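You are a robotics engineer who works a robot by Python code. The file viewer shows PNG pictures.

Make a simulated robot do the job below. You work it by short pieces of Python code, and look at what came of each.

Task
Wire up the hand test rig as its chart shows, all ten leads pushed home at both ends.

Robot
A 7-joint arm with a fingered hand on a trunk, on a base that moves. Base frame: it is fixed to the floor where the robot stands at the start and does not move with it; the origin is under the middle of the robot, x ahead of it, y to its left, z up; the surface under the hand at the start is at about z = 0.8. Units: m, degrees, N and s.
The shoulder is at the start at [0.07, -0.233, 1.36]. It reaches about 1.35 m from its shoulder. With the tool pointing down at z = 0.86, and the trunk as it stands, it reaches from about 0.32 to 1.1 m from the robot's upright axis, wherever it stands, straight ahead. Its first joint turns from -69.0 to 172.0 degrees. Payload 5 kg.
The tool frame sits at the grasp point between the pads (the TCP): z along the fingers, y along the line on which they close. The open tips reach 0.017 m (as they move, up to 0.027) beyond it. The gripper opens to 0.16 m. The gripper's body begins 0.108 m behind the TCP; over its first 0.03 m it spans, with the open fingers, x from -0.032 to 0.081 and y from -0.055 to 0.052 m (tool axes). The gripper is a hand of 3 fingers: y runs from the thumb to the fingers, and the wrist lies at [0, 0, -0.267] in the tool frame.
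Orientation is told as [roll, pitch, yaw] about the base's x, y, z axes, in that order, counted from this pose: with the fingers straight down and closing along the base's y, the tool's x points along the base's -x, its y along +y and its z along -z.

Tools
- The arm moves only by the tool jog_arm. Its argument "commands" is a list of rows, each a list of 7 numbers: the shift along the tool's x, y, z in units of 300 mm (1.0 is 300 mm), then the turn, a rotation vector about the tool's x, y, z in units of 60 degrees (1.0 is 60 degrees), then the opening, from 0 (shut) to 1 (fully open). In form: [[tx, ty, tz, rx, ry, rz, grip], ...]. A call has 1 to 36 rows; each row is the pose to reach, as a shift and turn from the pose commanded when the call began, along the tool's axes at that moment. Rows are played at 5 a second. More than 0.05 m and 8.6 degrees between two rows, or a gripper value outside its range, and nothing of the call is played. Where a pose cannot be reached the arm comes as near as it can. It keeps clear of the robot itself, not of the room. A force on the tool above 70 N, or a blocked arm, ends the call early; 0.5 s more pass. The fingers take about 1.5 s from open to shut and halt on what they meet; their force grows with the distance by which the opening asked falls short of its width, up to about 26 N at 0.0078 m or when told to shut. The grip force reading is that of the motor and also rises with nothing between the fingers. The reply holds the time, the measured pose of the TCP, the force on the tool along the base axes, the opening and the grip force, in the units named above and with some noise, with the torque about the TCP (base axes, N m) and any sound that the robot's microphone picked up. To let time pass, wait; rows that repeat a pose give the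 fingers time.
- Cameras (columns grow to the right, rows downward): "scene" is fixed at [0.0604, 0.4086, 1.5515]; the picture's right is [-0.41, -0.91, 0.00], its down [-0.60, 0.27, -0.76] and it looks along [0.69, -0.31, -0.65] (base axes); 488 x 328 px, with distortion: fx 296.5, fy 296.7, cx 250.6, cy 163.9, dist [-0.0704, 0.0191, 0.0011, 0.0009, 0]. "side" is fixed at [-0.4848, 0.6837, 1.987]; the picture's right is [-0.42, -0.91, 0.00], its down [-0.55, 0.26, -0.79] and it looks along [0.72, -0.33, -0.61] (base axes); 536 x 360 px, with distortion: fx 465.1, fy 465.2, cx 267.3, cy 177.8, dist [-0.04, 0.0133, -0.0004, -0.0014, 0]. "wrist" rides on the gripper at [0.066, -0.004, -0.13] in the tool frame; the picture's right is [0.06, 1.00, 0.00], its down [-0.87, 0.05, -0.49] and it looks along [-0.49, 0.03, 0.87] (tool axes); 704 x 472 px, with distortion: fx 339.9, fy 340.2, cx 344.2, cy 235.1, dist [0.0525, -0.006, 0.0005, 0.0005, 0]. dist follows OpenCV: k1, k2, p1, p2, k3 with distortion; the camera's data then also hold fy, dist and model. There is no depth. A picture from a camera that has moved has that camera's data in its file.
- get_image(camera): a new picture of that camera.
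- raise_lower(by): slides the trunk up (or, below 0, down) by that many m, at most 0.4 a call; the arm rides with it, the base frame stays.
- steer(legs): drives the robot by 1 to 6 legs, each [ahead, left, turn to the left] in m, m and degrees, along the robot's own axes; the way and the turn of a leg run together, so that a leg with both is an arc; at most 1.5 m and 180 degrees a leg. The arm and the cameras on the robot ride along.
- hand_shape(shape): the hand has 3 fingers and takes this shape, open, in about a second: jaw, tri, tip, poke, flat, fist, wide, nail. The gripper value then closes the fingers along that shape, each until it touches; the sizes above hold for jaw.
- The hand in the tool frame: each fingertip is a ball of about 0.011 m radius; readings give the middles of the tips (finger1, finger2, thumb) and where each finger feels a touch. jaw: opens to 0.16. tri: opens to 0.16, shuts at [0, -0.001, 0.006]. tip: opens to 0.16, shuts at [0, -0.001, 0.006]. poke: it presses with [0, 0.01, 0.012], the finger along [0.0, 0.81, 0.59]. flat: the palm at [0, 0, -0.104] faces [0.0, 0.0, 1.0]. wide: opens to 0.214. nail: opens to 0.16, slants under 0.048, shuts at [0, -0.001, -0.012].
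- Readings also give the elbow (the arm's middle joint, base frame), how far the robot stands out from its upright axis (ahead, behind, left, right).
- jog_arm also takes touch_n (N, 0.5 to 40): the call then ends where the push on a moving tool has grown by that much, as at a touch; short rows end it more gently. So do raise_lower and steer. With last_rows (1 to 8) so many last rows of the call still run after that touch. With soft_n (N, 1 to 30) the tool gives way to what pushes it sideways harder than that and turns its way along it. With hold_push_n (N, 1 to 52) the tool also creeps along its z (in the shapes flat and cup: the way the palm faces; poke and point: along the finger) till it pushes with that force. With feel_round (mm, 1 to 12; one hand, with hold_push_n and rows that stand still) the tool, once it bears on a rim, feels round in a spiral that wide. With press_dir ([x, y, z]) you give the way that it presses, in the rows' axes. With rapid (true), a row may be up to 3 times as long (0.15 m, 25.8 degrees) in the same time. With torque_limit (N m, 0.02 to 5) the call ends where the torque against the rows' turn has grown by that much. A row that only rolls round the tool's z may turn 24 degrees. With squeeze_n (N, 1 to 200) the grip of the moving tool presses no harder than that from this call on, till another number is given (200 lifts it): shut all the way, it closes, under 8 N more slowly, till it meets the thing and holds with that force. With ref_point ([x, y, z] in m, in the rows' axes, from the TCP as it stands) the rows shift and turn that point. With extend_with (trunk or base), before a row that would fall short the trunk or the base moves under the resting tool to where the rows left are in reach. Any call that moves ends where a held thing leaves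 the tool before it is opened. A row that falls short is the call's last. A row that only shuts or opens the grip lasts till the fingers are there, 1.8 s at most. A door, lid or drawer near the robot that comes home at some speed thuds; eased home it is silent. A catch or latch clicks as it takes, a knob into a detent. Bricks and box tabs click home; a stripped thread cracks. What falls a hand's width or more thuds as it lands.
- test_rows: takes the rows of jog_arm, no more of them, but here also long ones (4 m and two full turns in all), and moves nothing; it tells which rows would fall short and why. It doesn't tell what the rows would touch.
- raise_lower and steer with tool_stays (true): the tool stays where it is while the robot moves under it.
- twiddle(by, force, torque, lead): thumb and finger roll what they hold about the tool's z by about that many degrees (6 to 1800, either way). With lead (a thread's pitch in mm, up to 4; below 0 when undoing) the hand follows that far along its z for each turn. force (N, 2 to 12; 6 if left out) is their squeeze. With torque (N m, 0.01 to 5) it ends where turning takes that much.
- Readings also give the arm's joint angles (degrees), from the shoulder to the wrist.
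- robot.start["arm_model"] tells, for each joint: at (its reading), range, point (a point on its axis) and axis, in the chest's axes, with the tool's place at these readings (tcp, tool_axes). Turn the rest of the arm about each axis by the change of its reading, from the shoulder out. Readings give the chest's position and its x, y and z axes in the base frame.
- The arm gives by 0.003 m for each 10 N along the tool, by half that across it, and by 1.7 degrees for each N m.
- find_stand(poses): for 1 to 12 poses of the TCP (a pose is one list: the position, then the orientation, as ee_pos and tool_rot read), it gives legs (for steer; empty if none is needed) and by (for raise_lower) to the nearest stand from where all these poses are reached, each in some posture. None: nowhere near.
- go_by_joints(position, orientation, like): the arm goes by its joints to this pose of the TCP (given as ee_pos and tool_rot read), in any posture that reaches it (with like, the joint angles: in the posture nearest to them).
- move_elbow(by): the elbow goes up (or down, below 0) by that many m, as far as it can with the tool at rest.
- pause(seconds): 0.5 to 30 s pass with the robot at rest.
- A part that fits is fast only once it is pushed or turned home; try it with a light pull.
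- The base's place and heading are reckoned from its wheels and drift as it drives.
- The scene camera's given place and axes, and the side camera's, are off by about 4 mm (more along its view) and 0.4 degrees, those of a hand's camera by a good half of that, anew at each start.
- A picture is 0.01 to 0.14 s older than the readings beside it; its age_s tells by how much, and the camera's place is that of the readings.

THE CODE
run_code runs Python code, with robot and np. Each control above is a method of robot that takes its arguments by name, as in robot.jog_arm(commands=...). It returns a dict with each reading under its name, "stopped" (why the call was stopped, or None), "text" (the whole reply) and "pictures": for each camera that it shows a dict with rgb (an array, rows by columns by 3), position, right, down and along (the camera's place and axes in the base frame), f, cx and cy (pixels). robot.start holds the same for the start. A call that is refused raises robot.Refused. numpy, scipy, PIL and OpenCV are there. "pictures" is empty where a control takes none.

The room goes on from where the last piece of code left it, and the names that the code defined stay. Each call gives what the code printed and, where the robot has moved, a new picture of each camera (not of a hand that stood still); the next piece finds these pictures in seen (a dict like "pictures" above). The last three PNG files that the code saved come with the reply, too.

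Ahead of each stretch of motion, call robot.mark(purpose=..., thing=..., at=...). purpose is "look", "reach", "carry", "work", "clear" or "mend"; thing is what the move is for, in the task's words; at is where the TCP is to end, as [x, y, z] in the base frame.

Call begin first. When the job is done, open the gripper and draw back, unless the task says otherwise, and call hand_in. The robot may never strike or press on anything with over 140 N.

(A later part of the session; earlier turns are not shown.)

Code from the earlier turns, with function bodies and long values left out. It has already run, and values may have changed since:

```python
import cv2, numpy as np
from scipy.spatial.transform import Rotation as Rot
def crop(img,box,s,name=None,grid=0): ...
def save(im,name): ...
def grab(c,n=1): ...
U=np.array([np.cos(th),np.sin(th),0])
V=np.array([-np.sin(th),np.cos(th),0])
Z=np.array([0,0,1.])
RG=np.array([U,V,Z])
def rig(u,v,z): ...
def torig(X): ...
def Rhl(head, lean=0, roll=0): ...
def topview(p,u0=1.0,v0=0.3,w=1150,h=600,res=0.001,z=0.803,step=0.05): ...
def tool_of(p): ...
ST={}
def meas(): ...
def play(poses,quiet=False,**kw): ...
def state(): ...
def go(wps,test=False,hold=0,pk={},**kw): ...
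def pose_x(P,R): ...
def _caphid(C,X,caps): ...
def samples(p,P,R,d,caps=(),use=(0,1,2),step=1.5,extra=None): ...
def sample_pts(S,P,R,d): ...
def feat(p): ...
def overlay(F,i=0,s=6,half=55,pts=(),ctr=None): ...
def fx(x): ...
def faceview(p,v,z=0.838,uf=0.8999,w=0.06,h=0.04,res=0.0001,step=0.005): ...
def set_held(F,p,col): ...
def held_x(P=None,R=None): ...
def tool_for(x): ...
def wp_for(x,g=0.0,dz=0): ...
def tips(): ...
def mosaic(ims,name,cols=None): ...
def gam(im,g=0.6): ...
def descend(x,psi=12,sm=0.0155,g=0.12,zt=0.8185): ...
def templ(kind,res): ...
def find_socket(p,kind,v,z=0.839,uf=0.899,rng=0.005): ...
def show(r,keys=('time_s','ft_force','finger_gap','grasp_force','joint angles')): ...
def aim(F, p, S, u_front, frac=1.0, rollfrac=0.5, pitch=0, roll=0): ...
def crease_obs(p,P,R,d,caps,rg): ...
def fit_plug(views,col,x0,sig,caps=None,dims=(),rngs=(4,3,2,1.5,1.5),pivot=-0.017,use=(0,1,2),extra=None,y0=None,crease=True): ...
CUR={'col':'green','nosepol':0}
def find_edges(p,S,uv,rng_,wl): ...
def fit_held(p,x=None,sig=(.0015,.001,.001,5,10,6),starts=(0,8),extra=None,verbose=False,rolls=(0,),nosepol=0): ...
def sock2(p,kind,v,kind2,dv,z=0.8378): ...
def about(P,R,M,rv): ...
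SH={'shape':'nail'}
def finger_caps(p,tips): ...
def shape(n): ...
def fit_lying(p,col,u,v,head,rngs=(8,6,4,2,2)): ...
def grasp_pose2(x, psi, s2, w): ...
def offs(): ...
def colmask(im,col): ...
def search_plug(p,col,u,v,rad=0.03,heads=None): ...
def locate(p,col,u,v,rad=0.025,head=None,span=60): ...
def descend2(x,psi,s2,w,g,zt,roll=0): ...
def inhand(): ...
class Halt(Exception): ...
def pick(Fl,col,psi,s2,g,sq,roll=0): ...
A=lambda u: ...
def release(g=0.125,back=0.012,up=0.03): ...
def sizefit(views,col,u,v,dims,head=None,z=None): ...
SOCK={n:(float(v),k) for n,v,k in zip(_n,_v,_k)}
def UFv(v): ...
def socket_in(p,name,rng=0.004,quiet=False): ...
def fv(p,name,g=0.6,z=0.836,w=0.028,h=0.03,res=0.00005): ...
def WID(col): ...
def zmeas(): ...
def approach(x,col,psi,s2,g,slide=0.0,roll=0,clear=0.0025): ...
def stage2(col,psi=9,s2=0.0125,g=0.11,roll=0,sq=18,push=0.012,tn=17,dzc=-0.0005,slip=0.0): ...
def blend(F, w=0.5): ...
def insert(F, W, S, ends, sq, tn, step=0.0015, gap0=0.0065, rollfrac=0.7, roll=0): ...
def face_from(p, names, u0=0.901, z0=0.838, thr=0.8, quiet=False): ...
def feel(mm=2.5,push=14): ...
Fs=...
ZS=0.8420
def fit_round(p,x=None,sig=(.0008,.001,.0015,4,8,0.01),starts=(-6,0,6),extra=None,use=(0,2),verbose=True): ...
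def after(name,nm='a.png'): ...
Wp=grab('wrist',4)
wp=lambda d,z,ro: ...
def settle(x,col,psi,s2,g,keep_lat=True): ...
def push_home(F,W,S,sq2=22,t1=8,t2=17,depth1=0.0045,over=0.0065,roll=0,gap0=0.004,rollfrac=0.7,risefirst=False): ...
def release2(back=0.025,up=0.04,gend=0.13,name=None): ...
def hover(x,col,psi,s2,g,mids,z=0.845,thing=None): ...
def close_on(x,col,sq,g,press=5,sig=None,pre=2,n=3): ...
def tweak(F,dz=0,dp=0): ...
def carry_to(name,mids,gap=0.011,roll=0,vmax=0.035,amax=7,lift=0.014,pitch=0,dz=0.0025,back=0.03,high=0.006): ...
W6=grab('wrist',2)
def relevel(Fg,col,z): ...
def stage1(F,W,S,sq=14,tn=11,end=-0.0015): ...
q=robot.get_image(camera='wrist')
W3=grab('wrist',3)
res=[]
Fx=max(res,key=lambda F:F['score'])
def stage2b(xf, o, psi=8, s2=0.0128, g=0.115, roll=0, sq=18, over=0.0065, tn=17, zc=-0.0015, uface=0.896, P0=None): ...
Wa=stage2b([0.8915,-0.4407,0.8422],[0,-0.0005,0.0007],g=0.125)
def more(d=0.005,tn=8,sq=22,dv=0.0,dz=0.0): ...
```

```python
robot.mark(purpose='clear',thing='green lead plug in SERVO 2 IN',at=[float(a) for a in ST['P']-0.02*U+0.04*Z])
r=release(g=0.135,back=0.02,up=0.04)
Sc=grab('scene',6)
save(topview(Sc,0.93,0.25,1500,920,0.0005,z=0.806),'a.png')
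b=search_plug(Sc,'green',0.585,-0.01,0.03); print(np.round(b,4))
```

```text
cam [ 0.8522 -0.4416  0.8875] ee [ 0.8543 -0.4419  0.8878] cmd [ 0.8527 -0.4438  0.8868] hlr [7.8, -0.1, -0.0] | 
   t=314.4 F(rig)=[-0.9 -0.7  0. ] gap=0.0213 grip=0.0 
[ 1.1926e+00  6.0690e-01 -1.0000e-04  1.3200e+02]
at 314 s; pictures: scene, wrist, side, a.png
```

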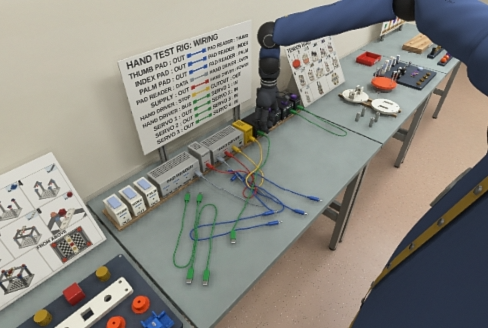

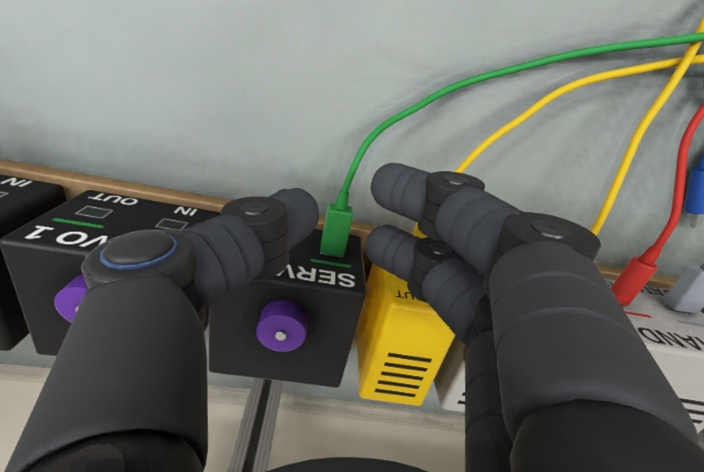

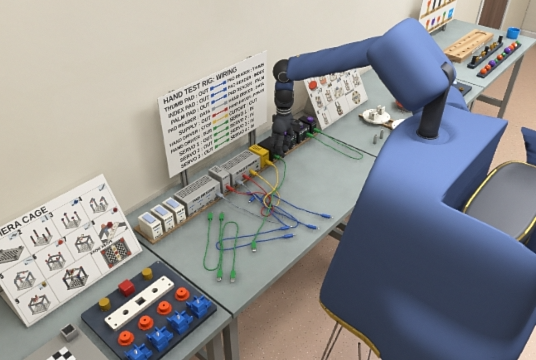

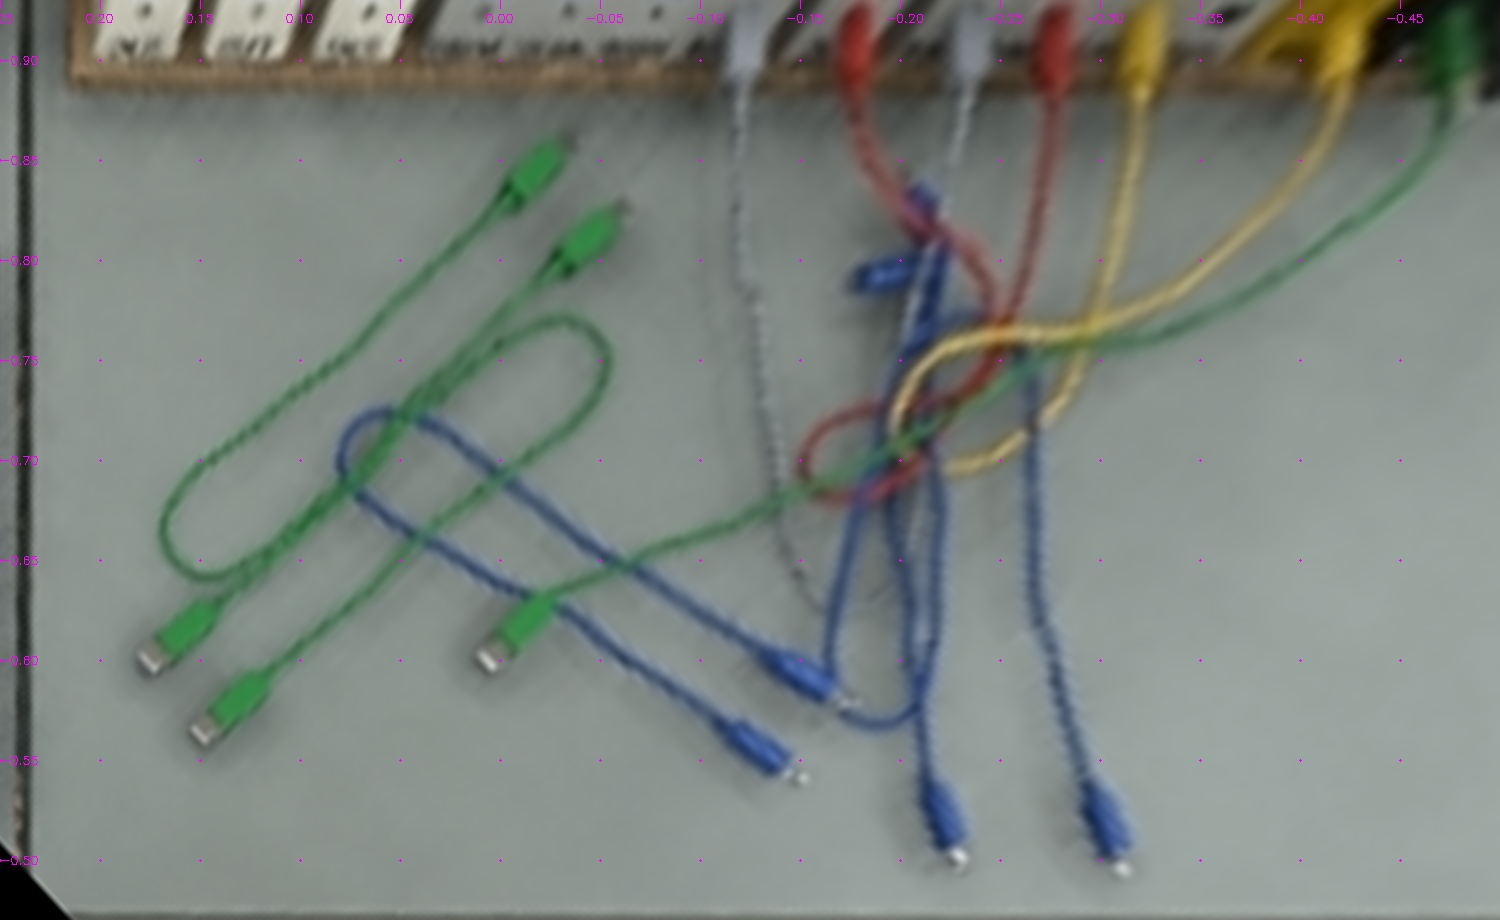

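```python
W=hover([b[1]+0.002,b[2]+0.001,0,133],'green',4,0.0055,0.135,[[0.80,-0.38,0.905,20,0,0,0.135],[0.68,-0.13,0.905,95,0,0,0.135]],z=0.862,thing='second plug of the green lead')
Fl=locate(W,'green',0.617,-0.01,0.015,133,25)
G,h=grasp_pose2(Fl['x'],4,0.0055,0.014)
def marks(im,u0,v0,res,G,h,g,rad=0.011):
    t=np.radians(h); f=np.array([np.cos(t),np.sin(t)]); l=np.array([-np.sin(t),np.cos(t)]); y=g*0.08+0.011
    for a,s in((0.015,1),(-0.015,1),(0,-1)):
        c=G+a*f+s*y*l; cv2.circle(im,(int((v0-c[1])/res),int((u0-c[0])/res)),int(rad/res),(255,255,0),1)
        if SH['shape']=='nail': c=c+s*0.024*l; cv2.circle(im,(int((v0-c[1])/res),int((u0-c[0])/res)),int(rad/res),(255,160,0),1)
    return im
im=marks(topview(W,0.69,0.06,750,700,0.0002,z=0.804,step=0.01),0.69,0.06,0.0002,G,h,0.135)
mosaic([overlay(Fl),im],'a.png',2)
```

```text
cam [ 0.6215 -0.0125  0.8604] ee [ 0.6226 -0.013   0.8598] cmd [ 0.6224 -0.0129  0.8613] hlr [137.0, -0.6, -0.3] | 
   t=319.3 F(rig)=[-0.6  0.4 -0.2] gap=0.021 grip=0.1 
search [1.307e+00 6.090e-01 1.000e-03 1.330e+02]
lying [0.609, 0.0003, 0.8062, 135.7, -2.1, 0.1] score 0.58 n 142
at 319 s; pictures: scene, wrist, side, a.png
```

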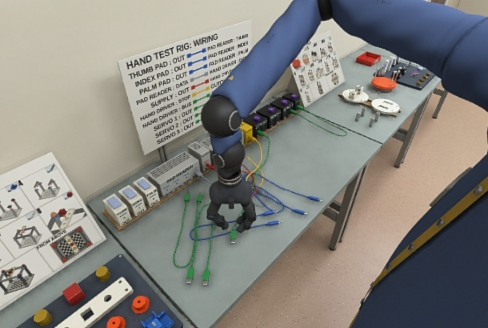

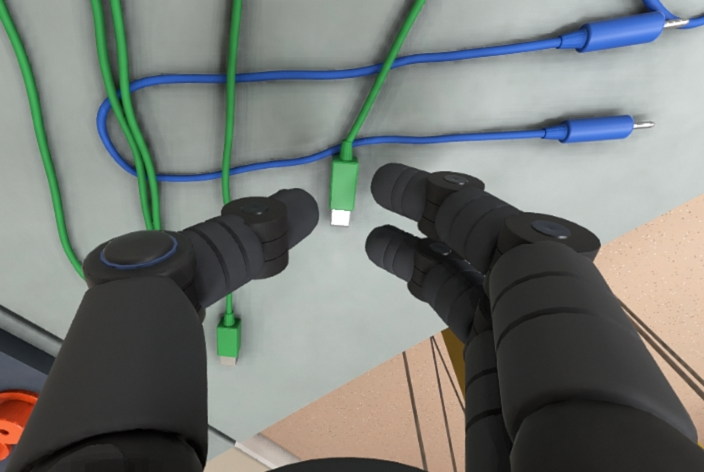

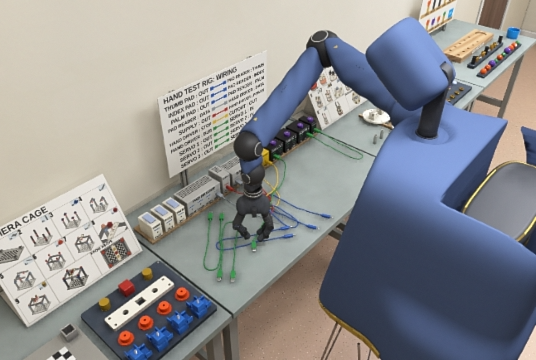

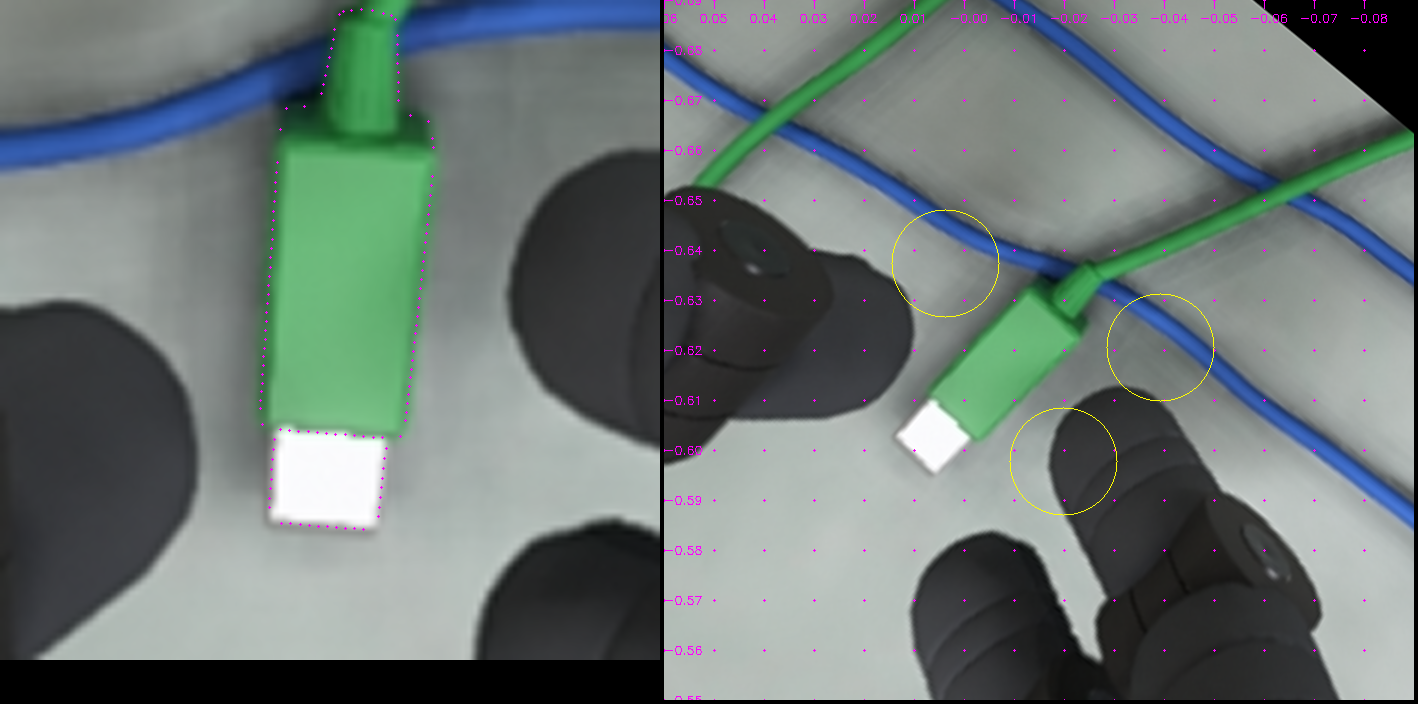

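```python
x=Fl['x'].copy(); x[4]=0; x[5]=0; x[2]=0.8066; g=0.135
r=approach(x,'green',4,0.0058,g,slide=-0.006,clear=0.001)
Fg=close_on(x,'green',6,g,press=5,pre=2,n=3)
Fg=relevel(Fg,'green',0.8066); print(tips())
save(overlay(Fg),'a.png')
```

```text
cam [ 0.6237 -0.014   0.8203] ee [ 0.6246 -0.0122  0.82  ] cmd [ 0.6243 -0.0135  0.8211] hlr [139.9, -0.4, -0.3] | 
   t=321.6 F(rig)=[-0.4  0.6  0.1] gap=0.021 grip=0.1 
cam [ 0.6253 -0.0129  0.8191] ee [ 0.6247 -0.0126  0.8194] cmd [ 0.6253 -0.0129  0.8191] hlr [139.9, -0.3, -0.3] | stopped in row 2: the force on the tool changed by as much as was aske
   t=322.5 F(rig)=[-0.1 -0.8  1.7] gap=0.0213 grip=0.0 > touch: [-, -, [-0.0049, -0.0259, 0.0196]]
cam [ 0.6247 -0.0114  0.8192] ee [ 0.6247 -0.0122  0.8195] cmd [ 0.6247 -0.0114  0.8192] hlr [139.8, -0.4, -0.7] | 
   t=324.1 F(rig)=[ 1.7 -0.9  5.6] gap=0.008 grip=5.8 > mean force: [0.01, 0.58, 4.45] > touch: [[0.0109, 0.0097, 0.0097], [-0.0153, 0.007, 0.0074], [-0.0019, -0.0123, 0.0104]]
grasped [0.6115, 0.0023, 0.8056, 134.3, -3.9, -1.3] score 0.67 [[-36.6, 15.6, 4.9], [-6.4, 16.6, 6.3], [-17.9, -16.9, 6.9]]
level [0.6114, 0.0023, 0.8065, 134.3, -0.2, -0.0] score 0.39 [[-36.3, 15.6, 6.0], [-6.0, 16.7, 5.4], [-17.4, -16.8, 7.5]]
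[[0.0155, 0.0173, 0.0065], [-0.0147, 0.0154, 0.007], [-0.0001, -0.0168, 0.0053]]
at 324 s; pictures: scene, wrist, side, a.png
```

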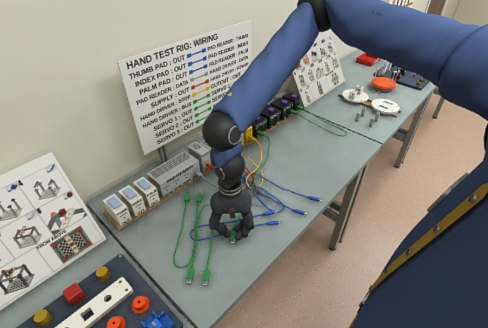

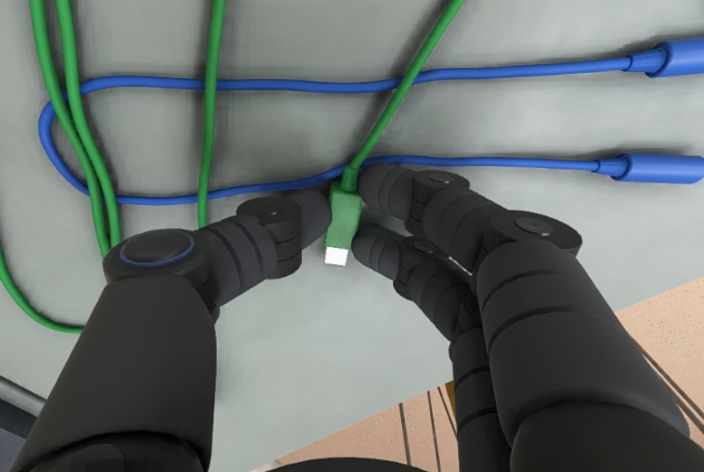

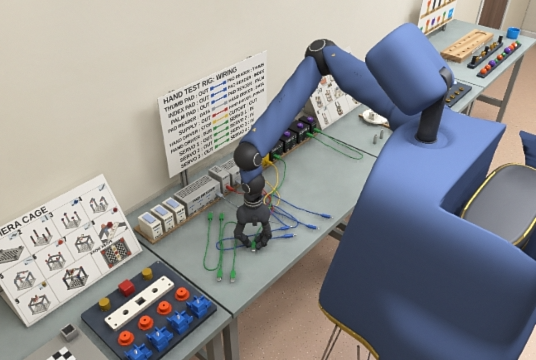

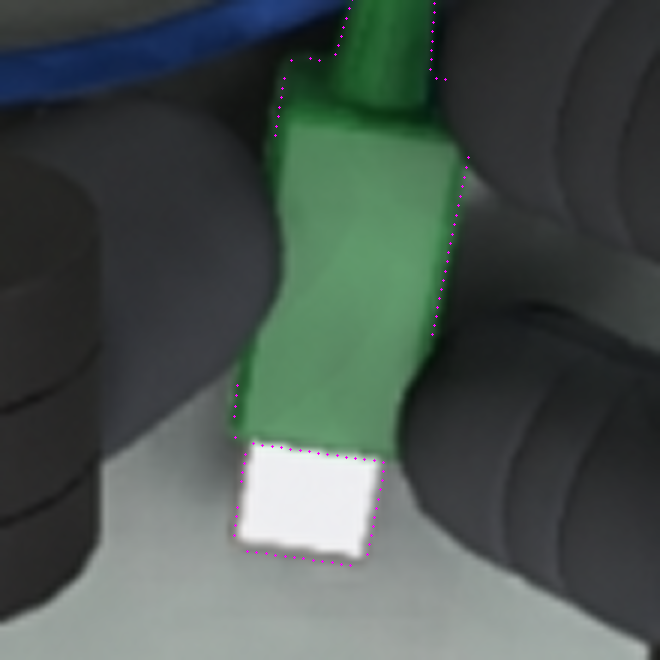

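```python
r=carry_to('S1out',[[0.63,-0.045,0.885,128,0,0,0],[0.56,-0.30,0.98,70,0,0,0],[0.66,-0.56,0.92,14,0,0,0]],vmax=0.034,amax=6,gap=0.012,high=0.006,dz=0.001)
W=grab('wrist',4); print('pred',fx(held_x()))
F=fit_held(W,starts=(-6,0,8),verbose=True,nosepol=1); S,c=socket_in(W,'S1out')
mosaic([overlay(F),fv(W,'S1out',w=0.04,h=0.033,z=0.838)],'b.png',2)
```

```text
cam [ 0.8539 -0.5805  0.8546] ee [ 0.8555 -0.5789  0.8543] cmd [ 0.8542 -0.579   0.8556] hlr [5.9, -0.8, -0.8] | 
   t=331.6 F(rig)=[-0.5  0.  -0.9] gap=0.0087 grip=3.9 > touch: [[0.0107, 0.0091, 0.0073], [-0.0144, 0.0066, 0.0064], [-0.0014, -0.0074, 0.0062]]
pred [0.8729, -0.5804, 0.8418, 0.4, -0.6, -0.2]
    [0.8731, -0.5806, 0.8416, 0.4, -0.2, -2.6] 0.82 124
    [0.8731, -0.5806, 0.8416, 0.4, -0.2, -2.6] 0.82 124
    [0.8731, -0.5806, 0.8416, 0.4, -0.2, -2.6] 0.82 124
fit [0.8731, -0.5806, 0.8416, 0.4, -0.2, -2.6] score 0.82 n 124 W 14.0 11.3 tip [ 0.884  -0.5806  0.8416]
socket S1out [ 0.8967 -0.5792  0.8427] in plane [ 0.8962 -0.5793  0.8434] match 0.78
at 332 s; pictures: scene, wrist, side, b.png
```

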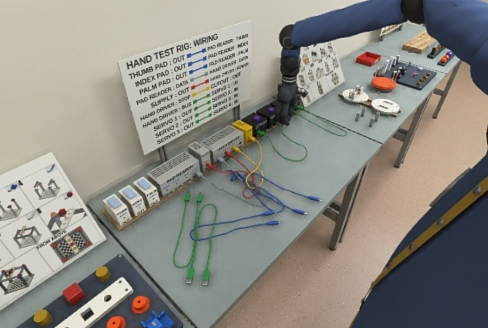

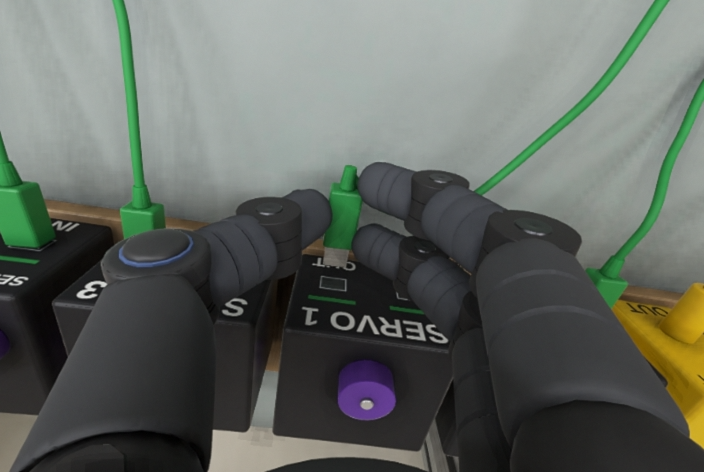

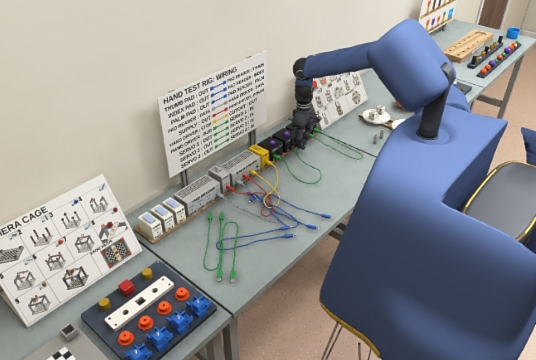

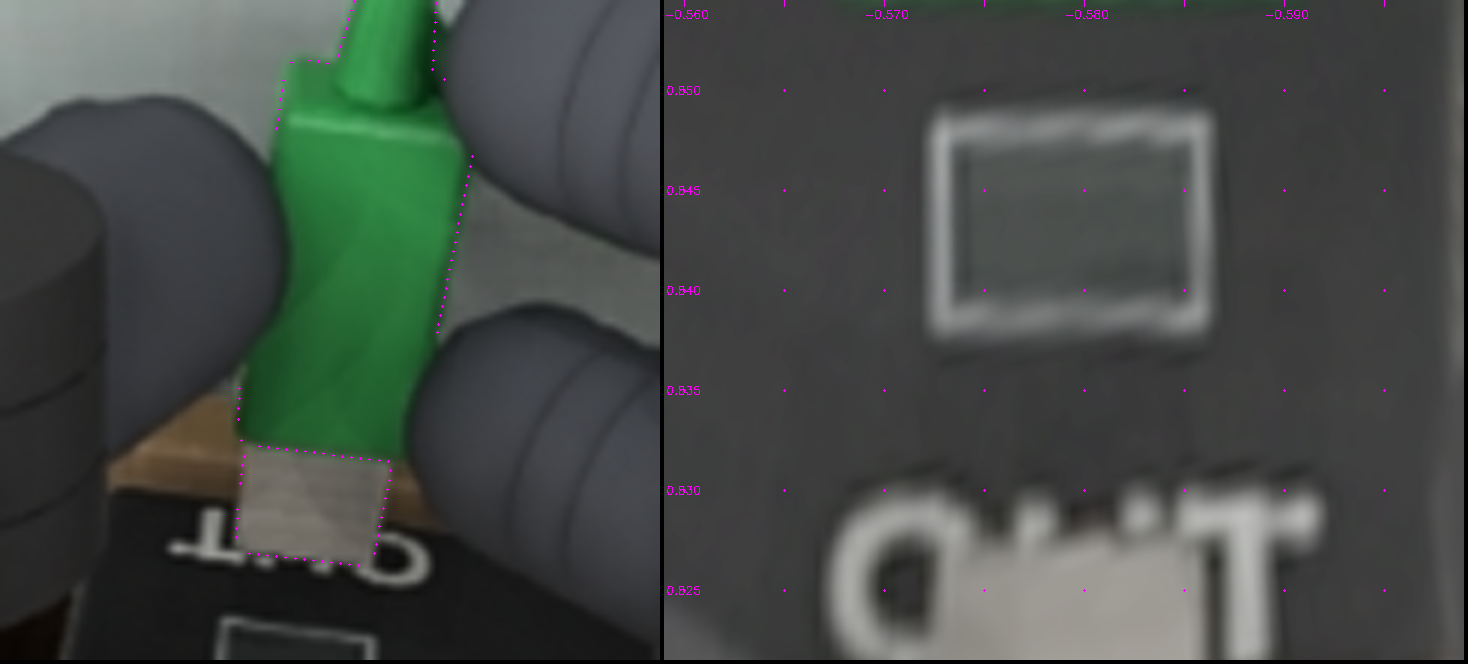

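```python
def stage1(F,W,S,sq=7,tn=8,end=-0.002):
    set_held(F,W,'green')
    Pe,Re=aim(F,W,S,S[0],rollfrac=0.7,roll=0); u0=F['x'][0]-S[0]
    robot.mark(purpose='work',thing='push the green plug home',at=[float(a) for a in Pe])
    rv=Rot.from_matrix(Re@ST['R'].T).as_rotvec(); first=[]
    ST['o']=offs()
    if np.degrees(np.linalg.norm(rv))>6: first=[(0.5*(ST['P']+Pe+(-0.019)*U),Rot.from_rotvec(rv/2).as_matrix()@ST['R'],0.0)]
    us=[u for u in (-0.019,-0.0165,-0.0145) if u>u0]+list(np.arange(-0.013,end+1e-6,0.0015))
    r=play(first+[(Pe+u*U,Re,0.0) for u in us],touch_n=tn,squeeze_n=sq)
    if r['stopped']: ST['o']=np.zeros(3)
    W2=grab('wrist',2); F2=fit_held(W2,starts=(-6,0,8),nosepol=1,extra=lambda X:torig(X)[:,0]<0.8945,sig=(.003,.001,.001,5,10,6))
    print('body front %.1f mm from the face'%((S[0]-F2['x'][0])*1000),tips())
    return F2,W2
S=np.array([0.8964,-0.5792,0.8430])
F2,W2=stage1(F,W,S)
mosaic([overlay(F2),fv(W2,'S1out',w=0.04,h=0.033,z=0.838)],'b.png',2)
```

```text
cam [ 0.8726 -0.5801  0.8556] ee [ 0.8732 -0.5796  0.8557] cmd [ 0.8726 -0.5801  0.8556] hlr [5.2, 0.0, 0.9] | stopped in row 11: the held thing left the tool; the commanded pose is
   t=334.3 F(rig)=[-0.3 -1.  -0.5] gap=0.0 grip=6.1 
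fit [0.8922, -0.5801, 0.8428, -0.3, 0.5, -0.8] score 0.03 n 32 W 14.0 11.0 tip [ 0.903  -0.5801  0.8429]
body front 4.2 mm from the face [[0.0152, 0.0096, 0.0064], [-0.0143, 0.0095, 0.0061], [-0.0002, -0.0108, 0.0048]]
at 334 s; pictures: scene, wrist, side, b.png
```

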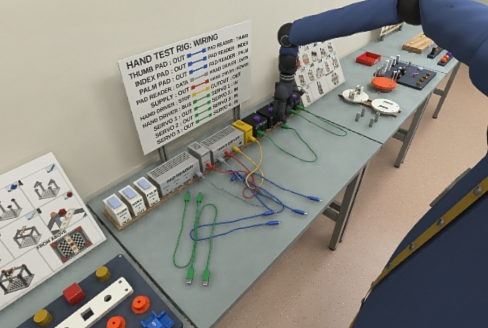

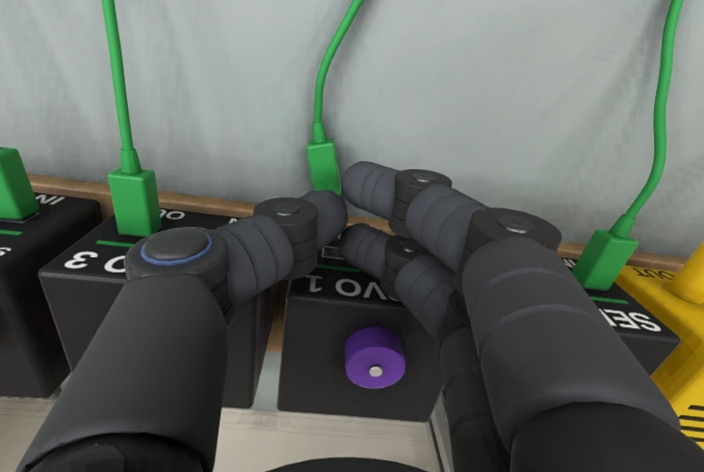

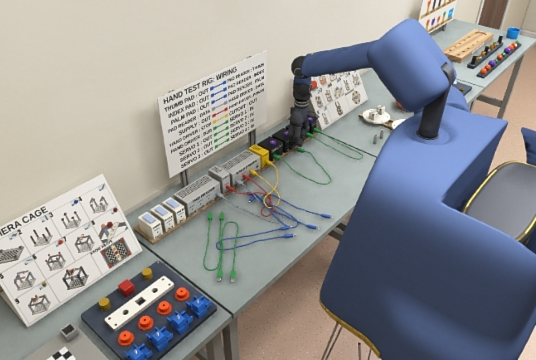

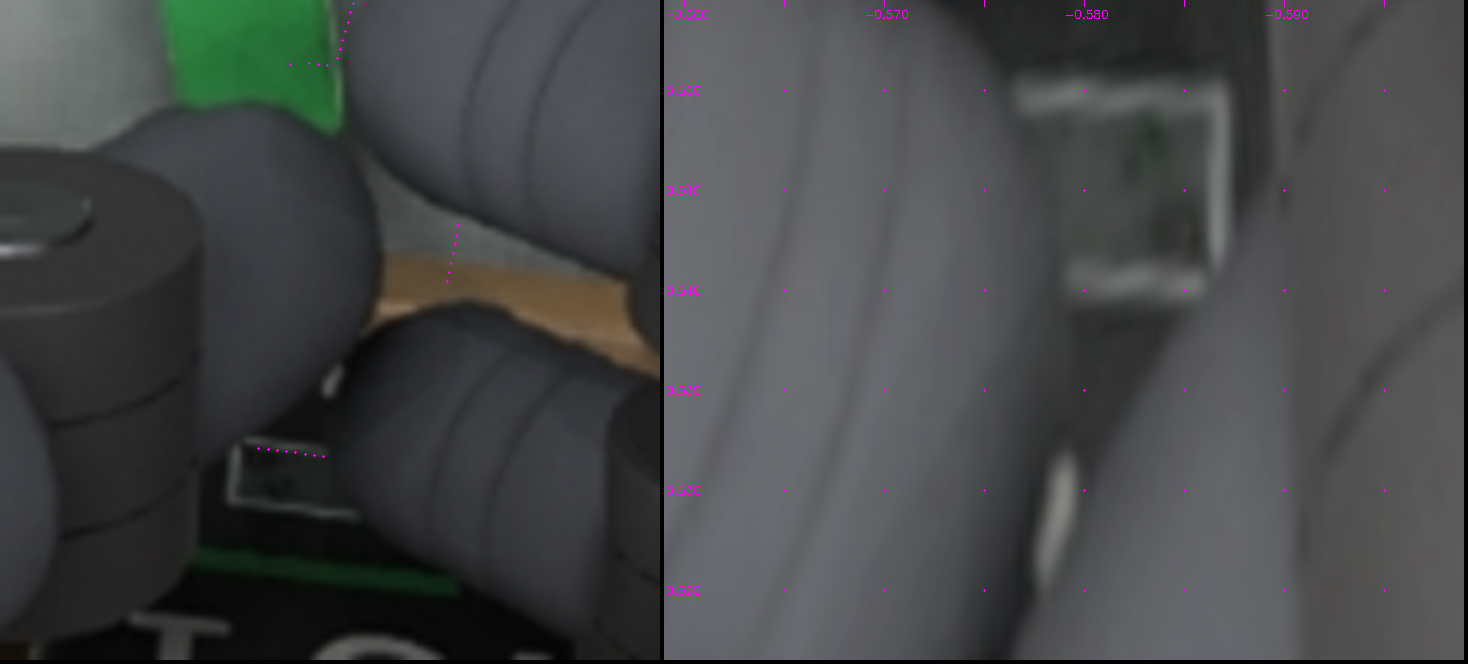

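```python
print(search_plug(W2,'green',0.855,-0.587,0.02,np.arange(-20,50,4)))
robot.mark(purpose='mend',thing='dropped green plug: pick it up again',at=[float(a) for a in rig(0.835,-0.59,0.80)])
s=state()
r=go([[s[0]-0.012,s[1],s[2]+0.004,s[3]+2,0,0,0.1],[0.828,-0.590,0.872,20,0,0,0.5]])
shape('nail')
W=grab('wrist',4)
Fl=locate(W,'green',0.853,-0.587,0.02,15,30)
G,h=grasp_pose2(Fl['x'],8,0.0125,0.014)
im=marks(topview(W,0.92,-0.51,800,700,0.0002,z=0.806,step=0.01),0.92,-0.51,0.0002,G,h,0.14)
mosaic([overlay(Fl),im],'a.png',2)
```

```text
(1.2989044189453125, np.float64(0.879516129405242), np.float64(-0.5889207797256997), np.int64(12))
cam [ 0.8268 -0.5902  0.8733] ee [ 0.828  -0.5893  0.8725] cmd [ 0.828 -0.59   0.872] hlr [20.1, -0.2, 0.1] | 
   t=336.2 F(rig)=[-0.5  0.9  0.7] gap=0.0766 grip=0.1 
search [ 1.321  0.882 -0.585 15.   ]
lying [0.8801, -0.5851, 0.8071, 16.0, 0.7, -0.1] score 0.72 n 122
at 337 s; pictures: scene, wrist, side, a.png
```

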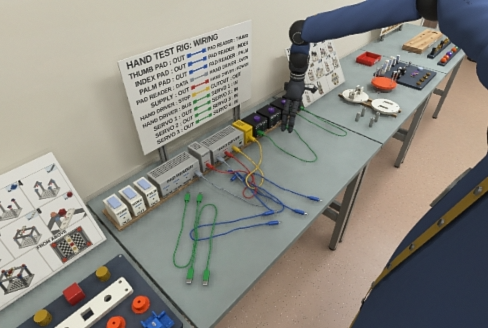

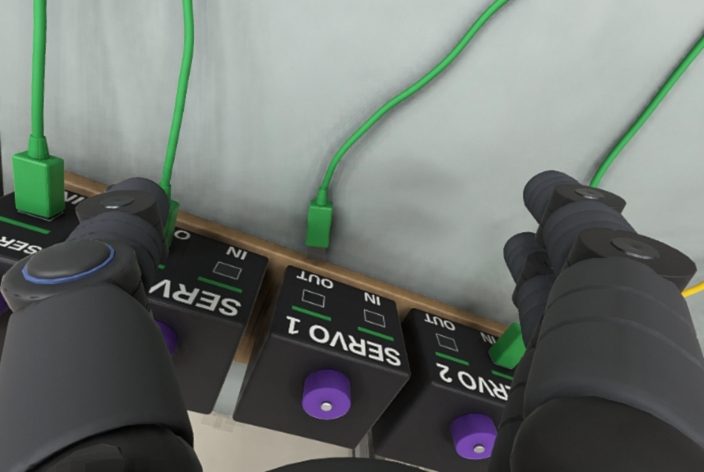

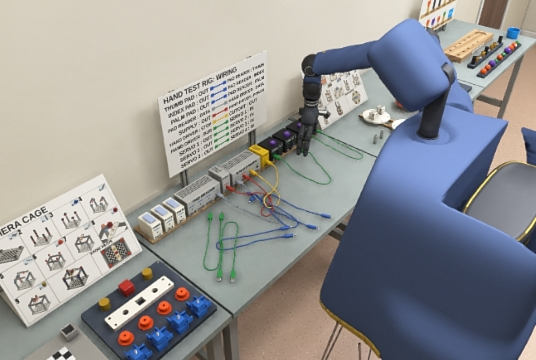

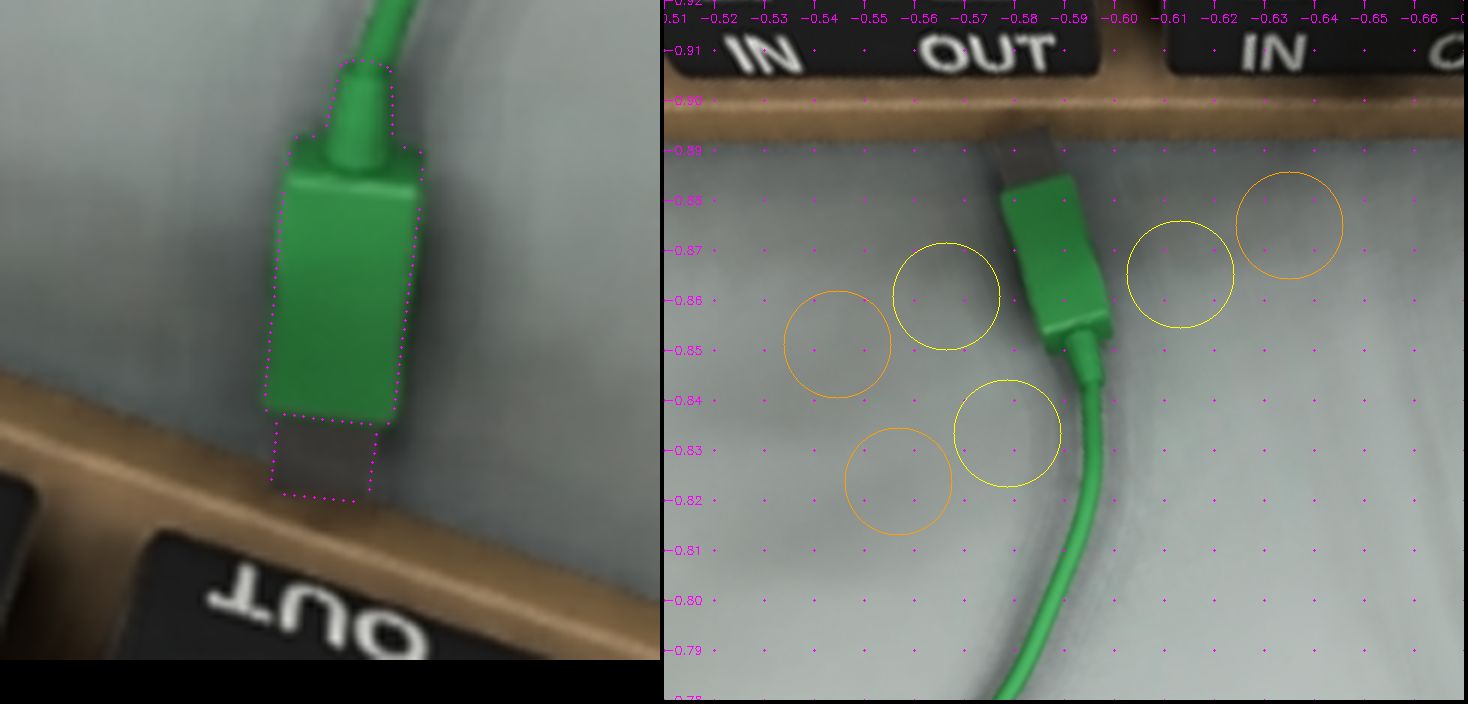

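```python
p=Wp
Wk=Fs['obs'][1][0]   # closed on the grey plug
save(gam(crop(Wk['rgb'],(170,160,360,330),6,grid=10),0.5),'a.png')
save(gam(crop(Wk['rgb'],(340,160,540,330),6,grid=10),0.5),'b.png')
Wk2=W6
```

```text
at 337 s; pictures: a.png, b.png
```

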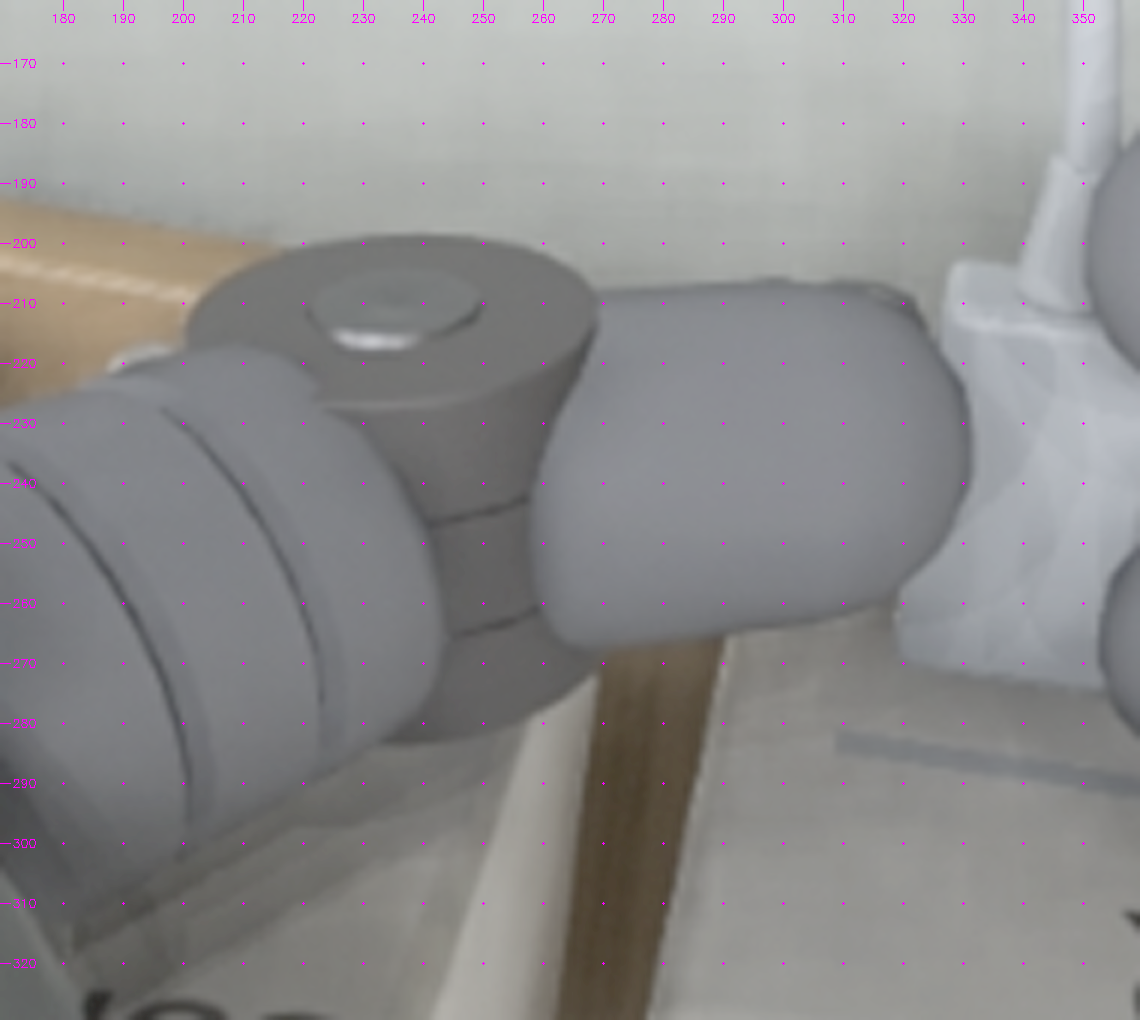

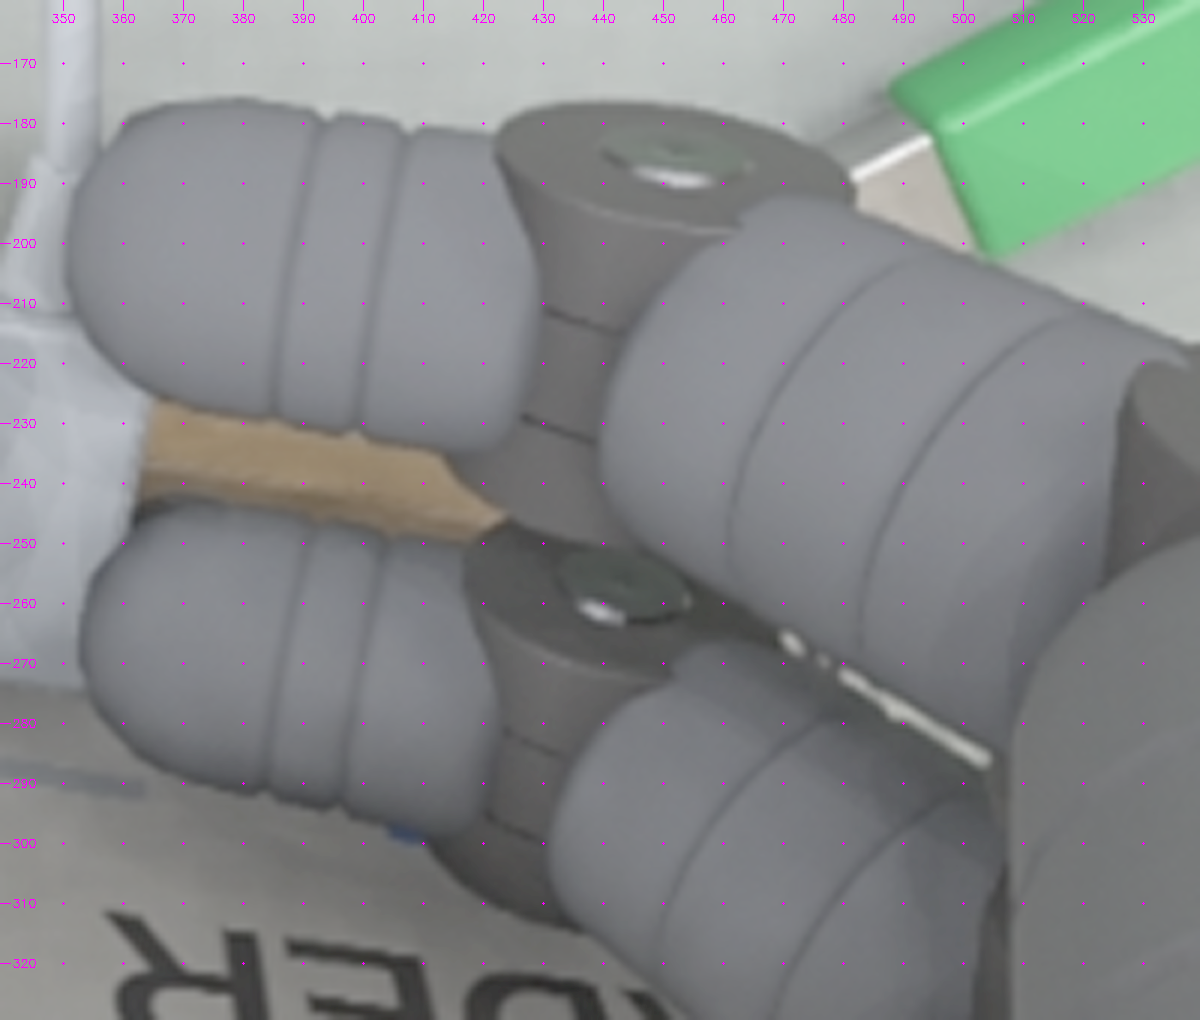

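```python
def finger_caps(p,tips):
    P,R=tool_of(p); caps=[]
    for i,t in enumerate(tips):
        s=1 if i<2 else -1
        if SH['shape']=='nail' and abs(t[1])<0.036:
            t=np.array([(0.015,-0.015,0)[i],t[1],-0.0125]); d=t+np.array([0,s*0.024,-0.009]); pp=np.array([t[0],s*0.063,-0.06])
        else:
            t=np.array([(0.015,-0.015,0)[i],t[1],0.0055]); d=t+(np.array([0,0.0186,-0.016]) if i<2 else np.array([0,-0.011,-0.023])); pp=d+np.array([0,s*0.017,-0.036])
        caps+=[(P+R@t,P+R@d,0.0113 if i<2 else 0.013),(P+R@d,P+R@pp,0.0135 if i<2 else 0.015)]
    return caps
x=Fl['x'].copy(); x[4]=0; x[5]=0; x[2]=0.8066; g=0.14
G,h=grasp_pose2(x,3,0.0125,0.014); o=offs(); print(G,h,o)
r=go([[G[0]-0.012,G[1],0.872,h,0,0,0.3],[G[0]-0.004,G[1],0.85,h,0,0,g]],pk=dict(ease=(0,0)),quiet=True)
r=approach(x,'green',3,0.0125,g)
Fg=close_on(x,'green',16,g,press=5,pre=2,n=3)
print(tips())
save(overlay(Fg),'a.png')
```

```text
[ 0.85454157 -0.59268095] 18.99082754797429 [ 0.00104142 -0.00034945 -0.00029358]
cam [ 0.8548 -0.5919  0.7987] ee [ 0.856  -0.5916  0.7999] cmd [ 0.8548 -0.5919  0.7987] hlr [19.1, 0.1, -0.1] | stopped in row 3: the force on the tool changed by as much as was aske
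   t=341.9 F(rig)=[-0.5 -0.2  0.9] gap=0.0223 grip=0.1 > touch: [-, [-0.0138, 0.0199, -0.0014], [-0.0001, -0.0224, -0.0021]]
cam [ 0.8552 -0.592   0.7985] ee [ 0.8551 -0.591   0.7972] cmd [ 0.8552 -0.592   0.7985] hlr [19.0, -0.0, -0.0] | 
   t=343.4 F(rig)=[-0.8  1.4  3.5] gap=0.0103 grip=16.4 > mean force: [-0.41, -0.02, 3.75] > touch: [[0.0143, 0.0101, -0.0053], [-0.0153, 0.01, -0.0068], [-0.0008, -0.0077, -0.0139]]
grasped [0.8816, -0.5867, 0.8062, 11.9, -2.1, -1.7] score 0.86 [[-43.1, 11.4, 2.9], [-13.8, 16.1, 4.1], [-25.2, -18.2, 5.2]]
[[0.0146, 0.0132, -0.0118], [-0.0151, 0.0143, -0.0118], [0.0003, -0.0183, -0.0143]]
at 343 s; pictures: scene, wrist, side, a.png
```

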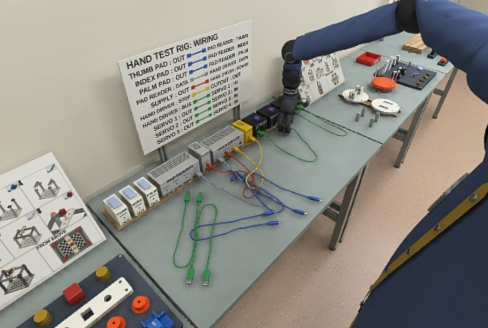

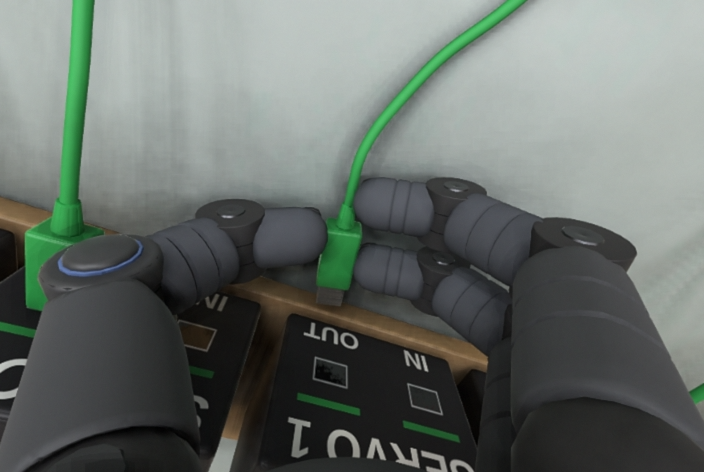

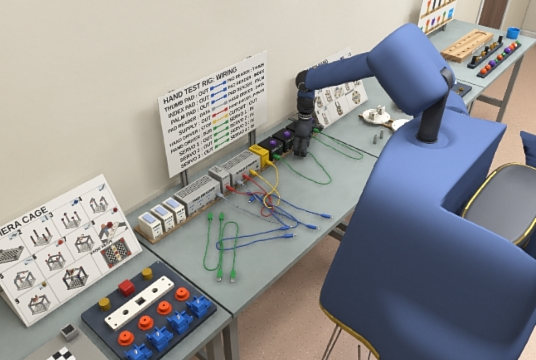

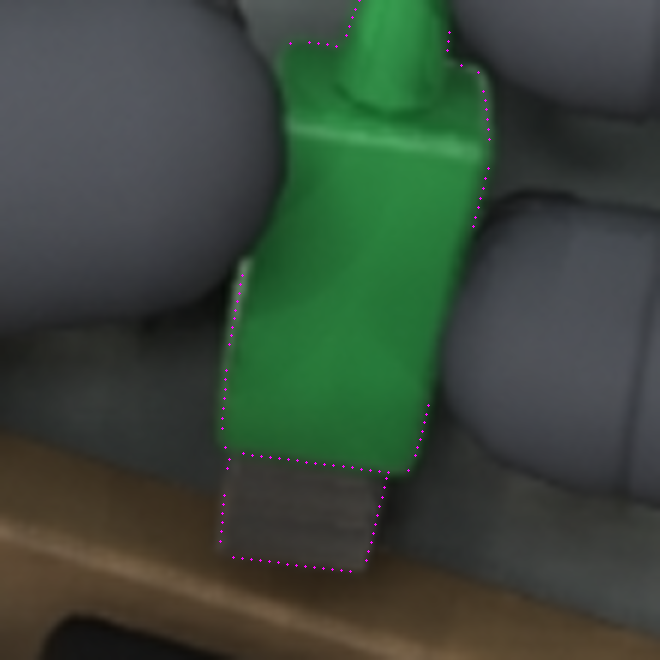

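```python
v=SOCK['S1out'][0]; w=wp_for([UFv(v)-0.023,v,ZS+0.002,0,-1,0]); s=state()
robot.mark(purpose='carry',thing='green lead plug to SERVO 1 OUT',at=[float(a) for a in rig(*w[:3])])
r=go([[s[0]-0.005,s[1],s[2]+0.008,s[3],0,0,0],w],pk=dict(vmax=0.009,ease=(0,2)))
W=grab('wrist',4); print('pred',fx(held_x()))
F=fit_held(W,starts=(-6,0,8),verbose=True,nosepol=1); S,c=socket_in(W,'S1out')
mosaic([overlay(F),fv(W,'S1out',w=0.04,h=0.033,z=0.838)],'b.png',2)
```

```text
cam [ 0.8451 -0.5786  0.8323] ee [ 0.8479 -0.5783  0.8337] cmd [ 0.8464 -0.5785  0.8358] hlr [7.1, 1.2, 1.6] | 
   t=345.1 F(rig)=[ 0.6 -0.3 -1.2] gap=0.0085 grip=16.0 > touch: [[0.0122, 0.0053, -0.01], [-0.0139, 0.0065, -0.0135], [-0.0009, -0.0067, -0.0124]]
pred [0.8719, -0.579, 0.8404, 0.1, -1.0, 0.0]
    [0.8722, -0.5789, 0.8408, -0.9, -0.8, -4.5] 0.86 121
    [0.8722, -0.5789, 0.8408, -0.9, -0.8, -4.5] 0.86 121
    [0.8721, -0.5789, 0.8408, -0.9, -0.8, -4.5] 0.86 121
fit [0.8722, -0.5789, 0.8408, -0.9, -0.8, -4.5] score 0.86 n 121 W 14.2 11.7 tip [ 0.883  -0.5791  0.8407]
socket S1out [ 0.8953 -0.5793  0.841 ] in plane [ 0.8962 -0.5792  0.8401] match 0.87
at 345 s; pictures: scene, wrist, side, b.png
```

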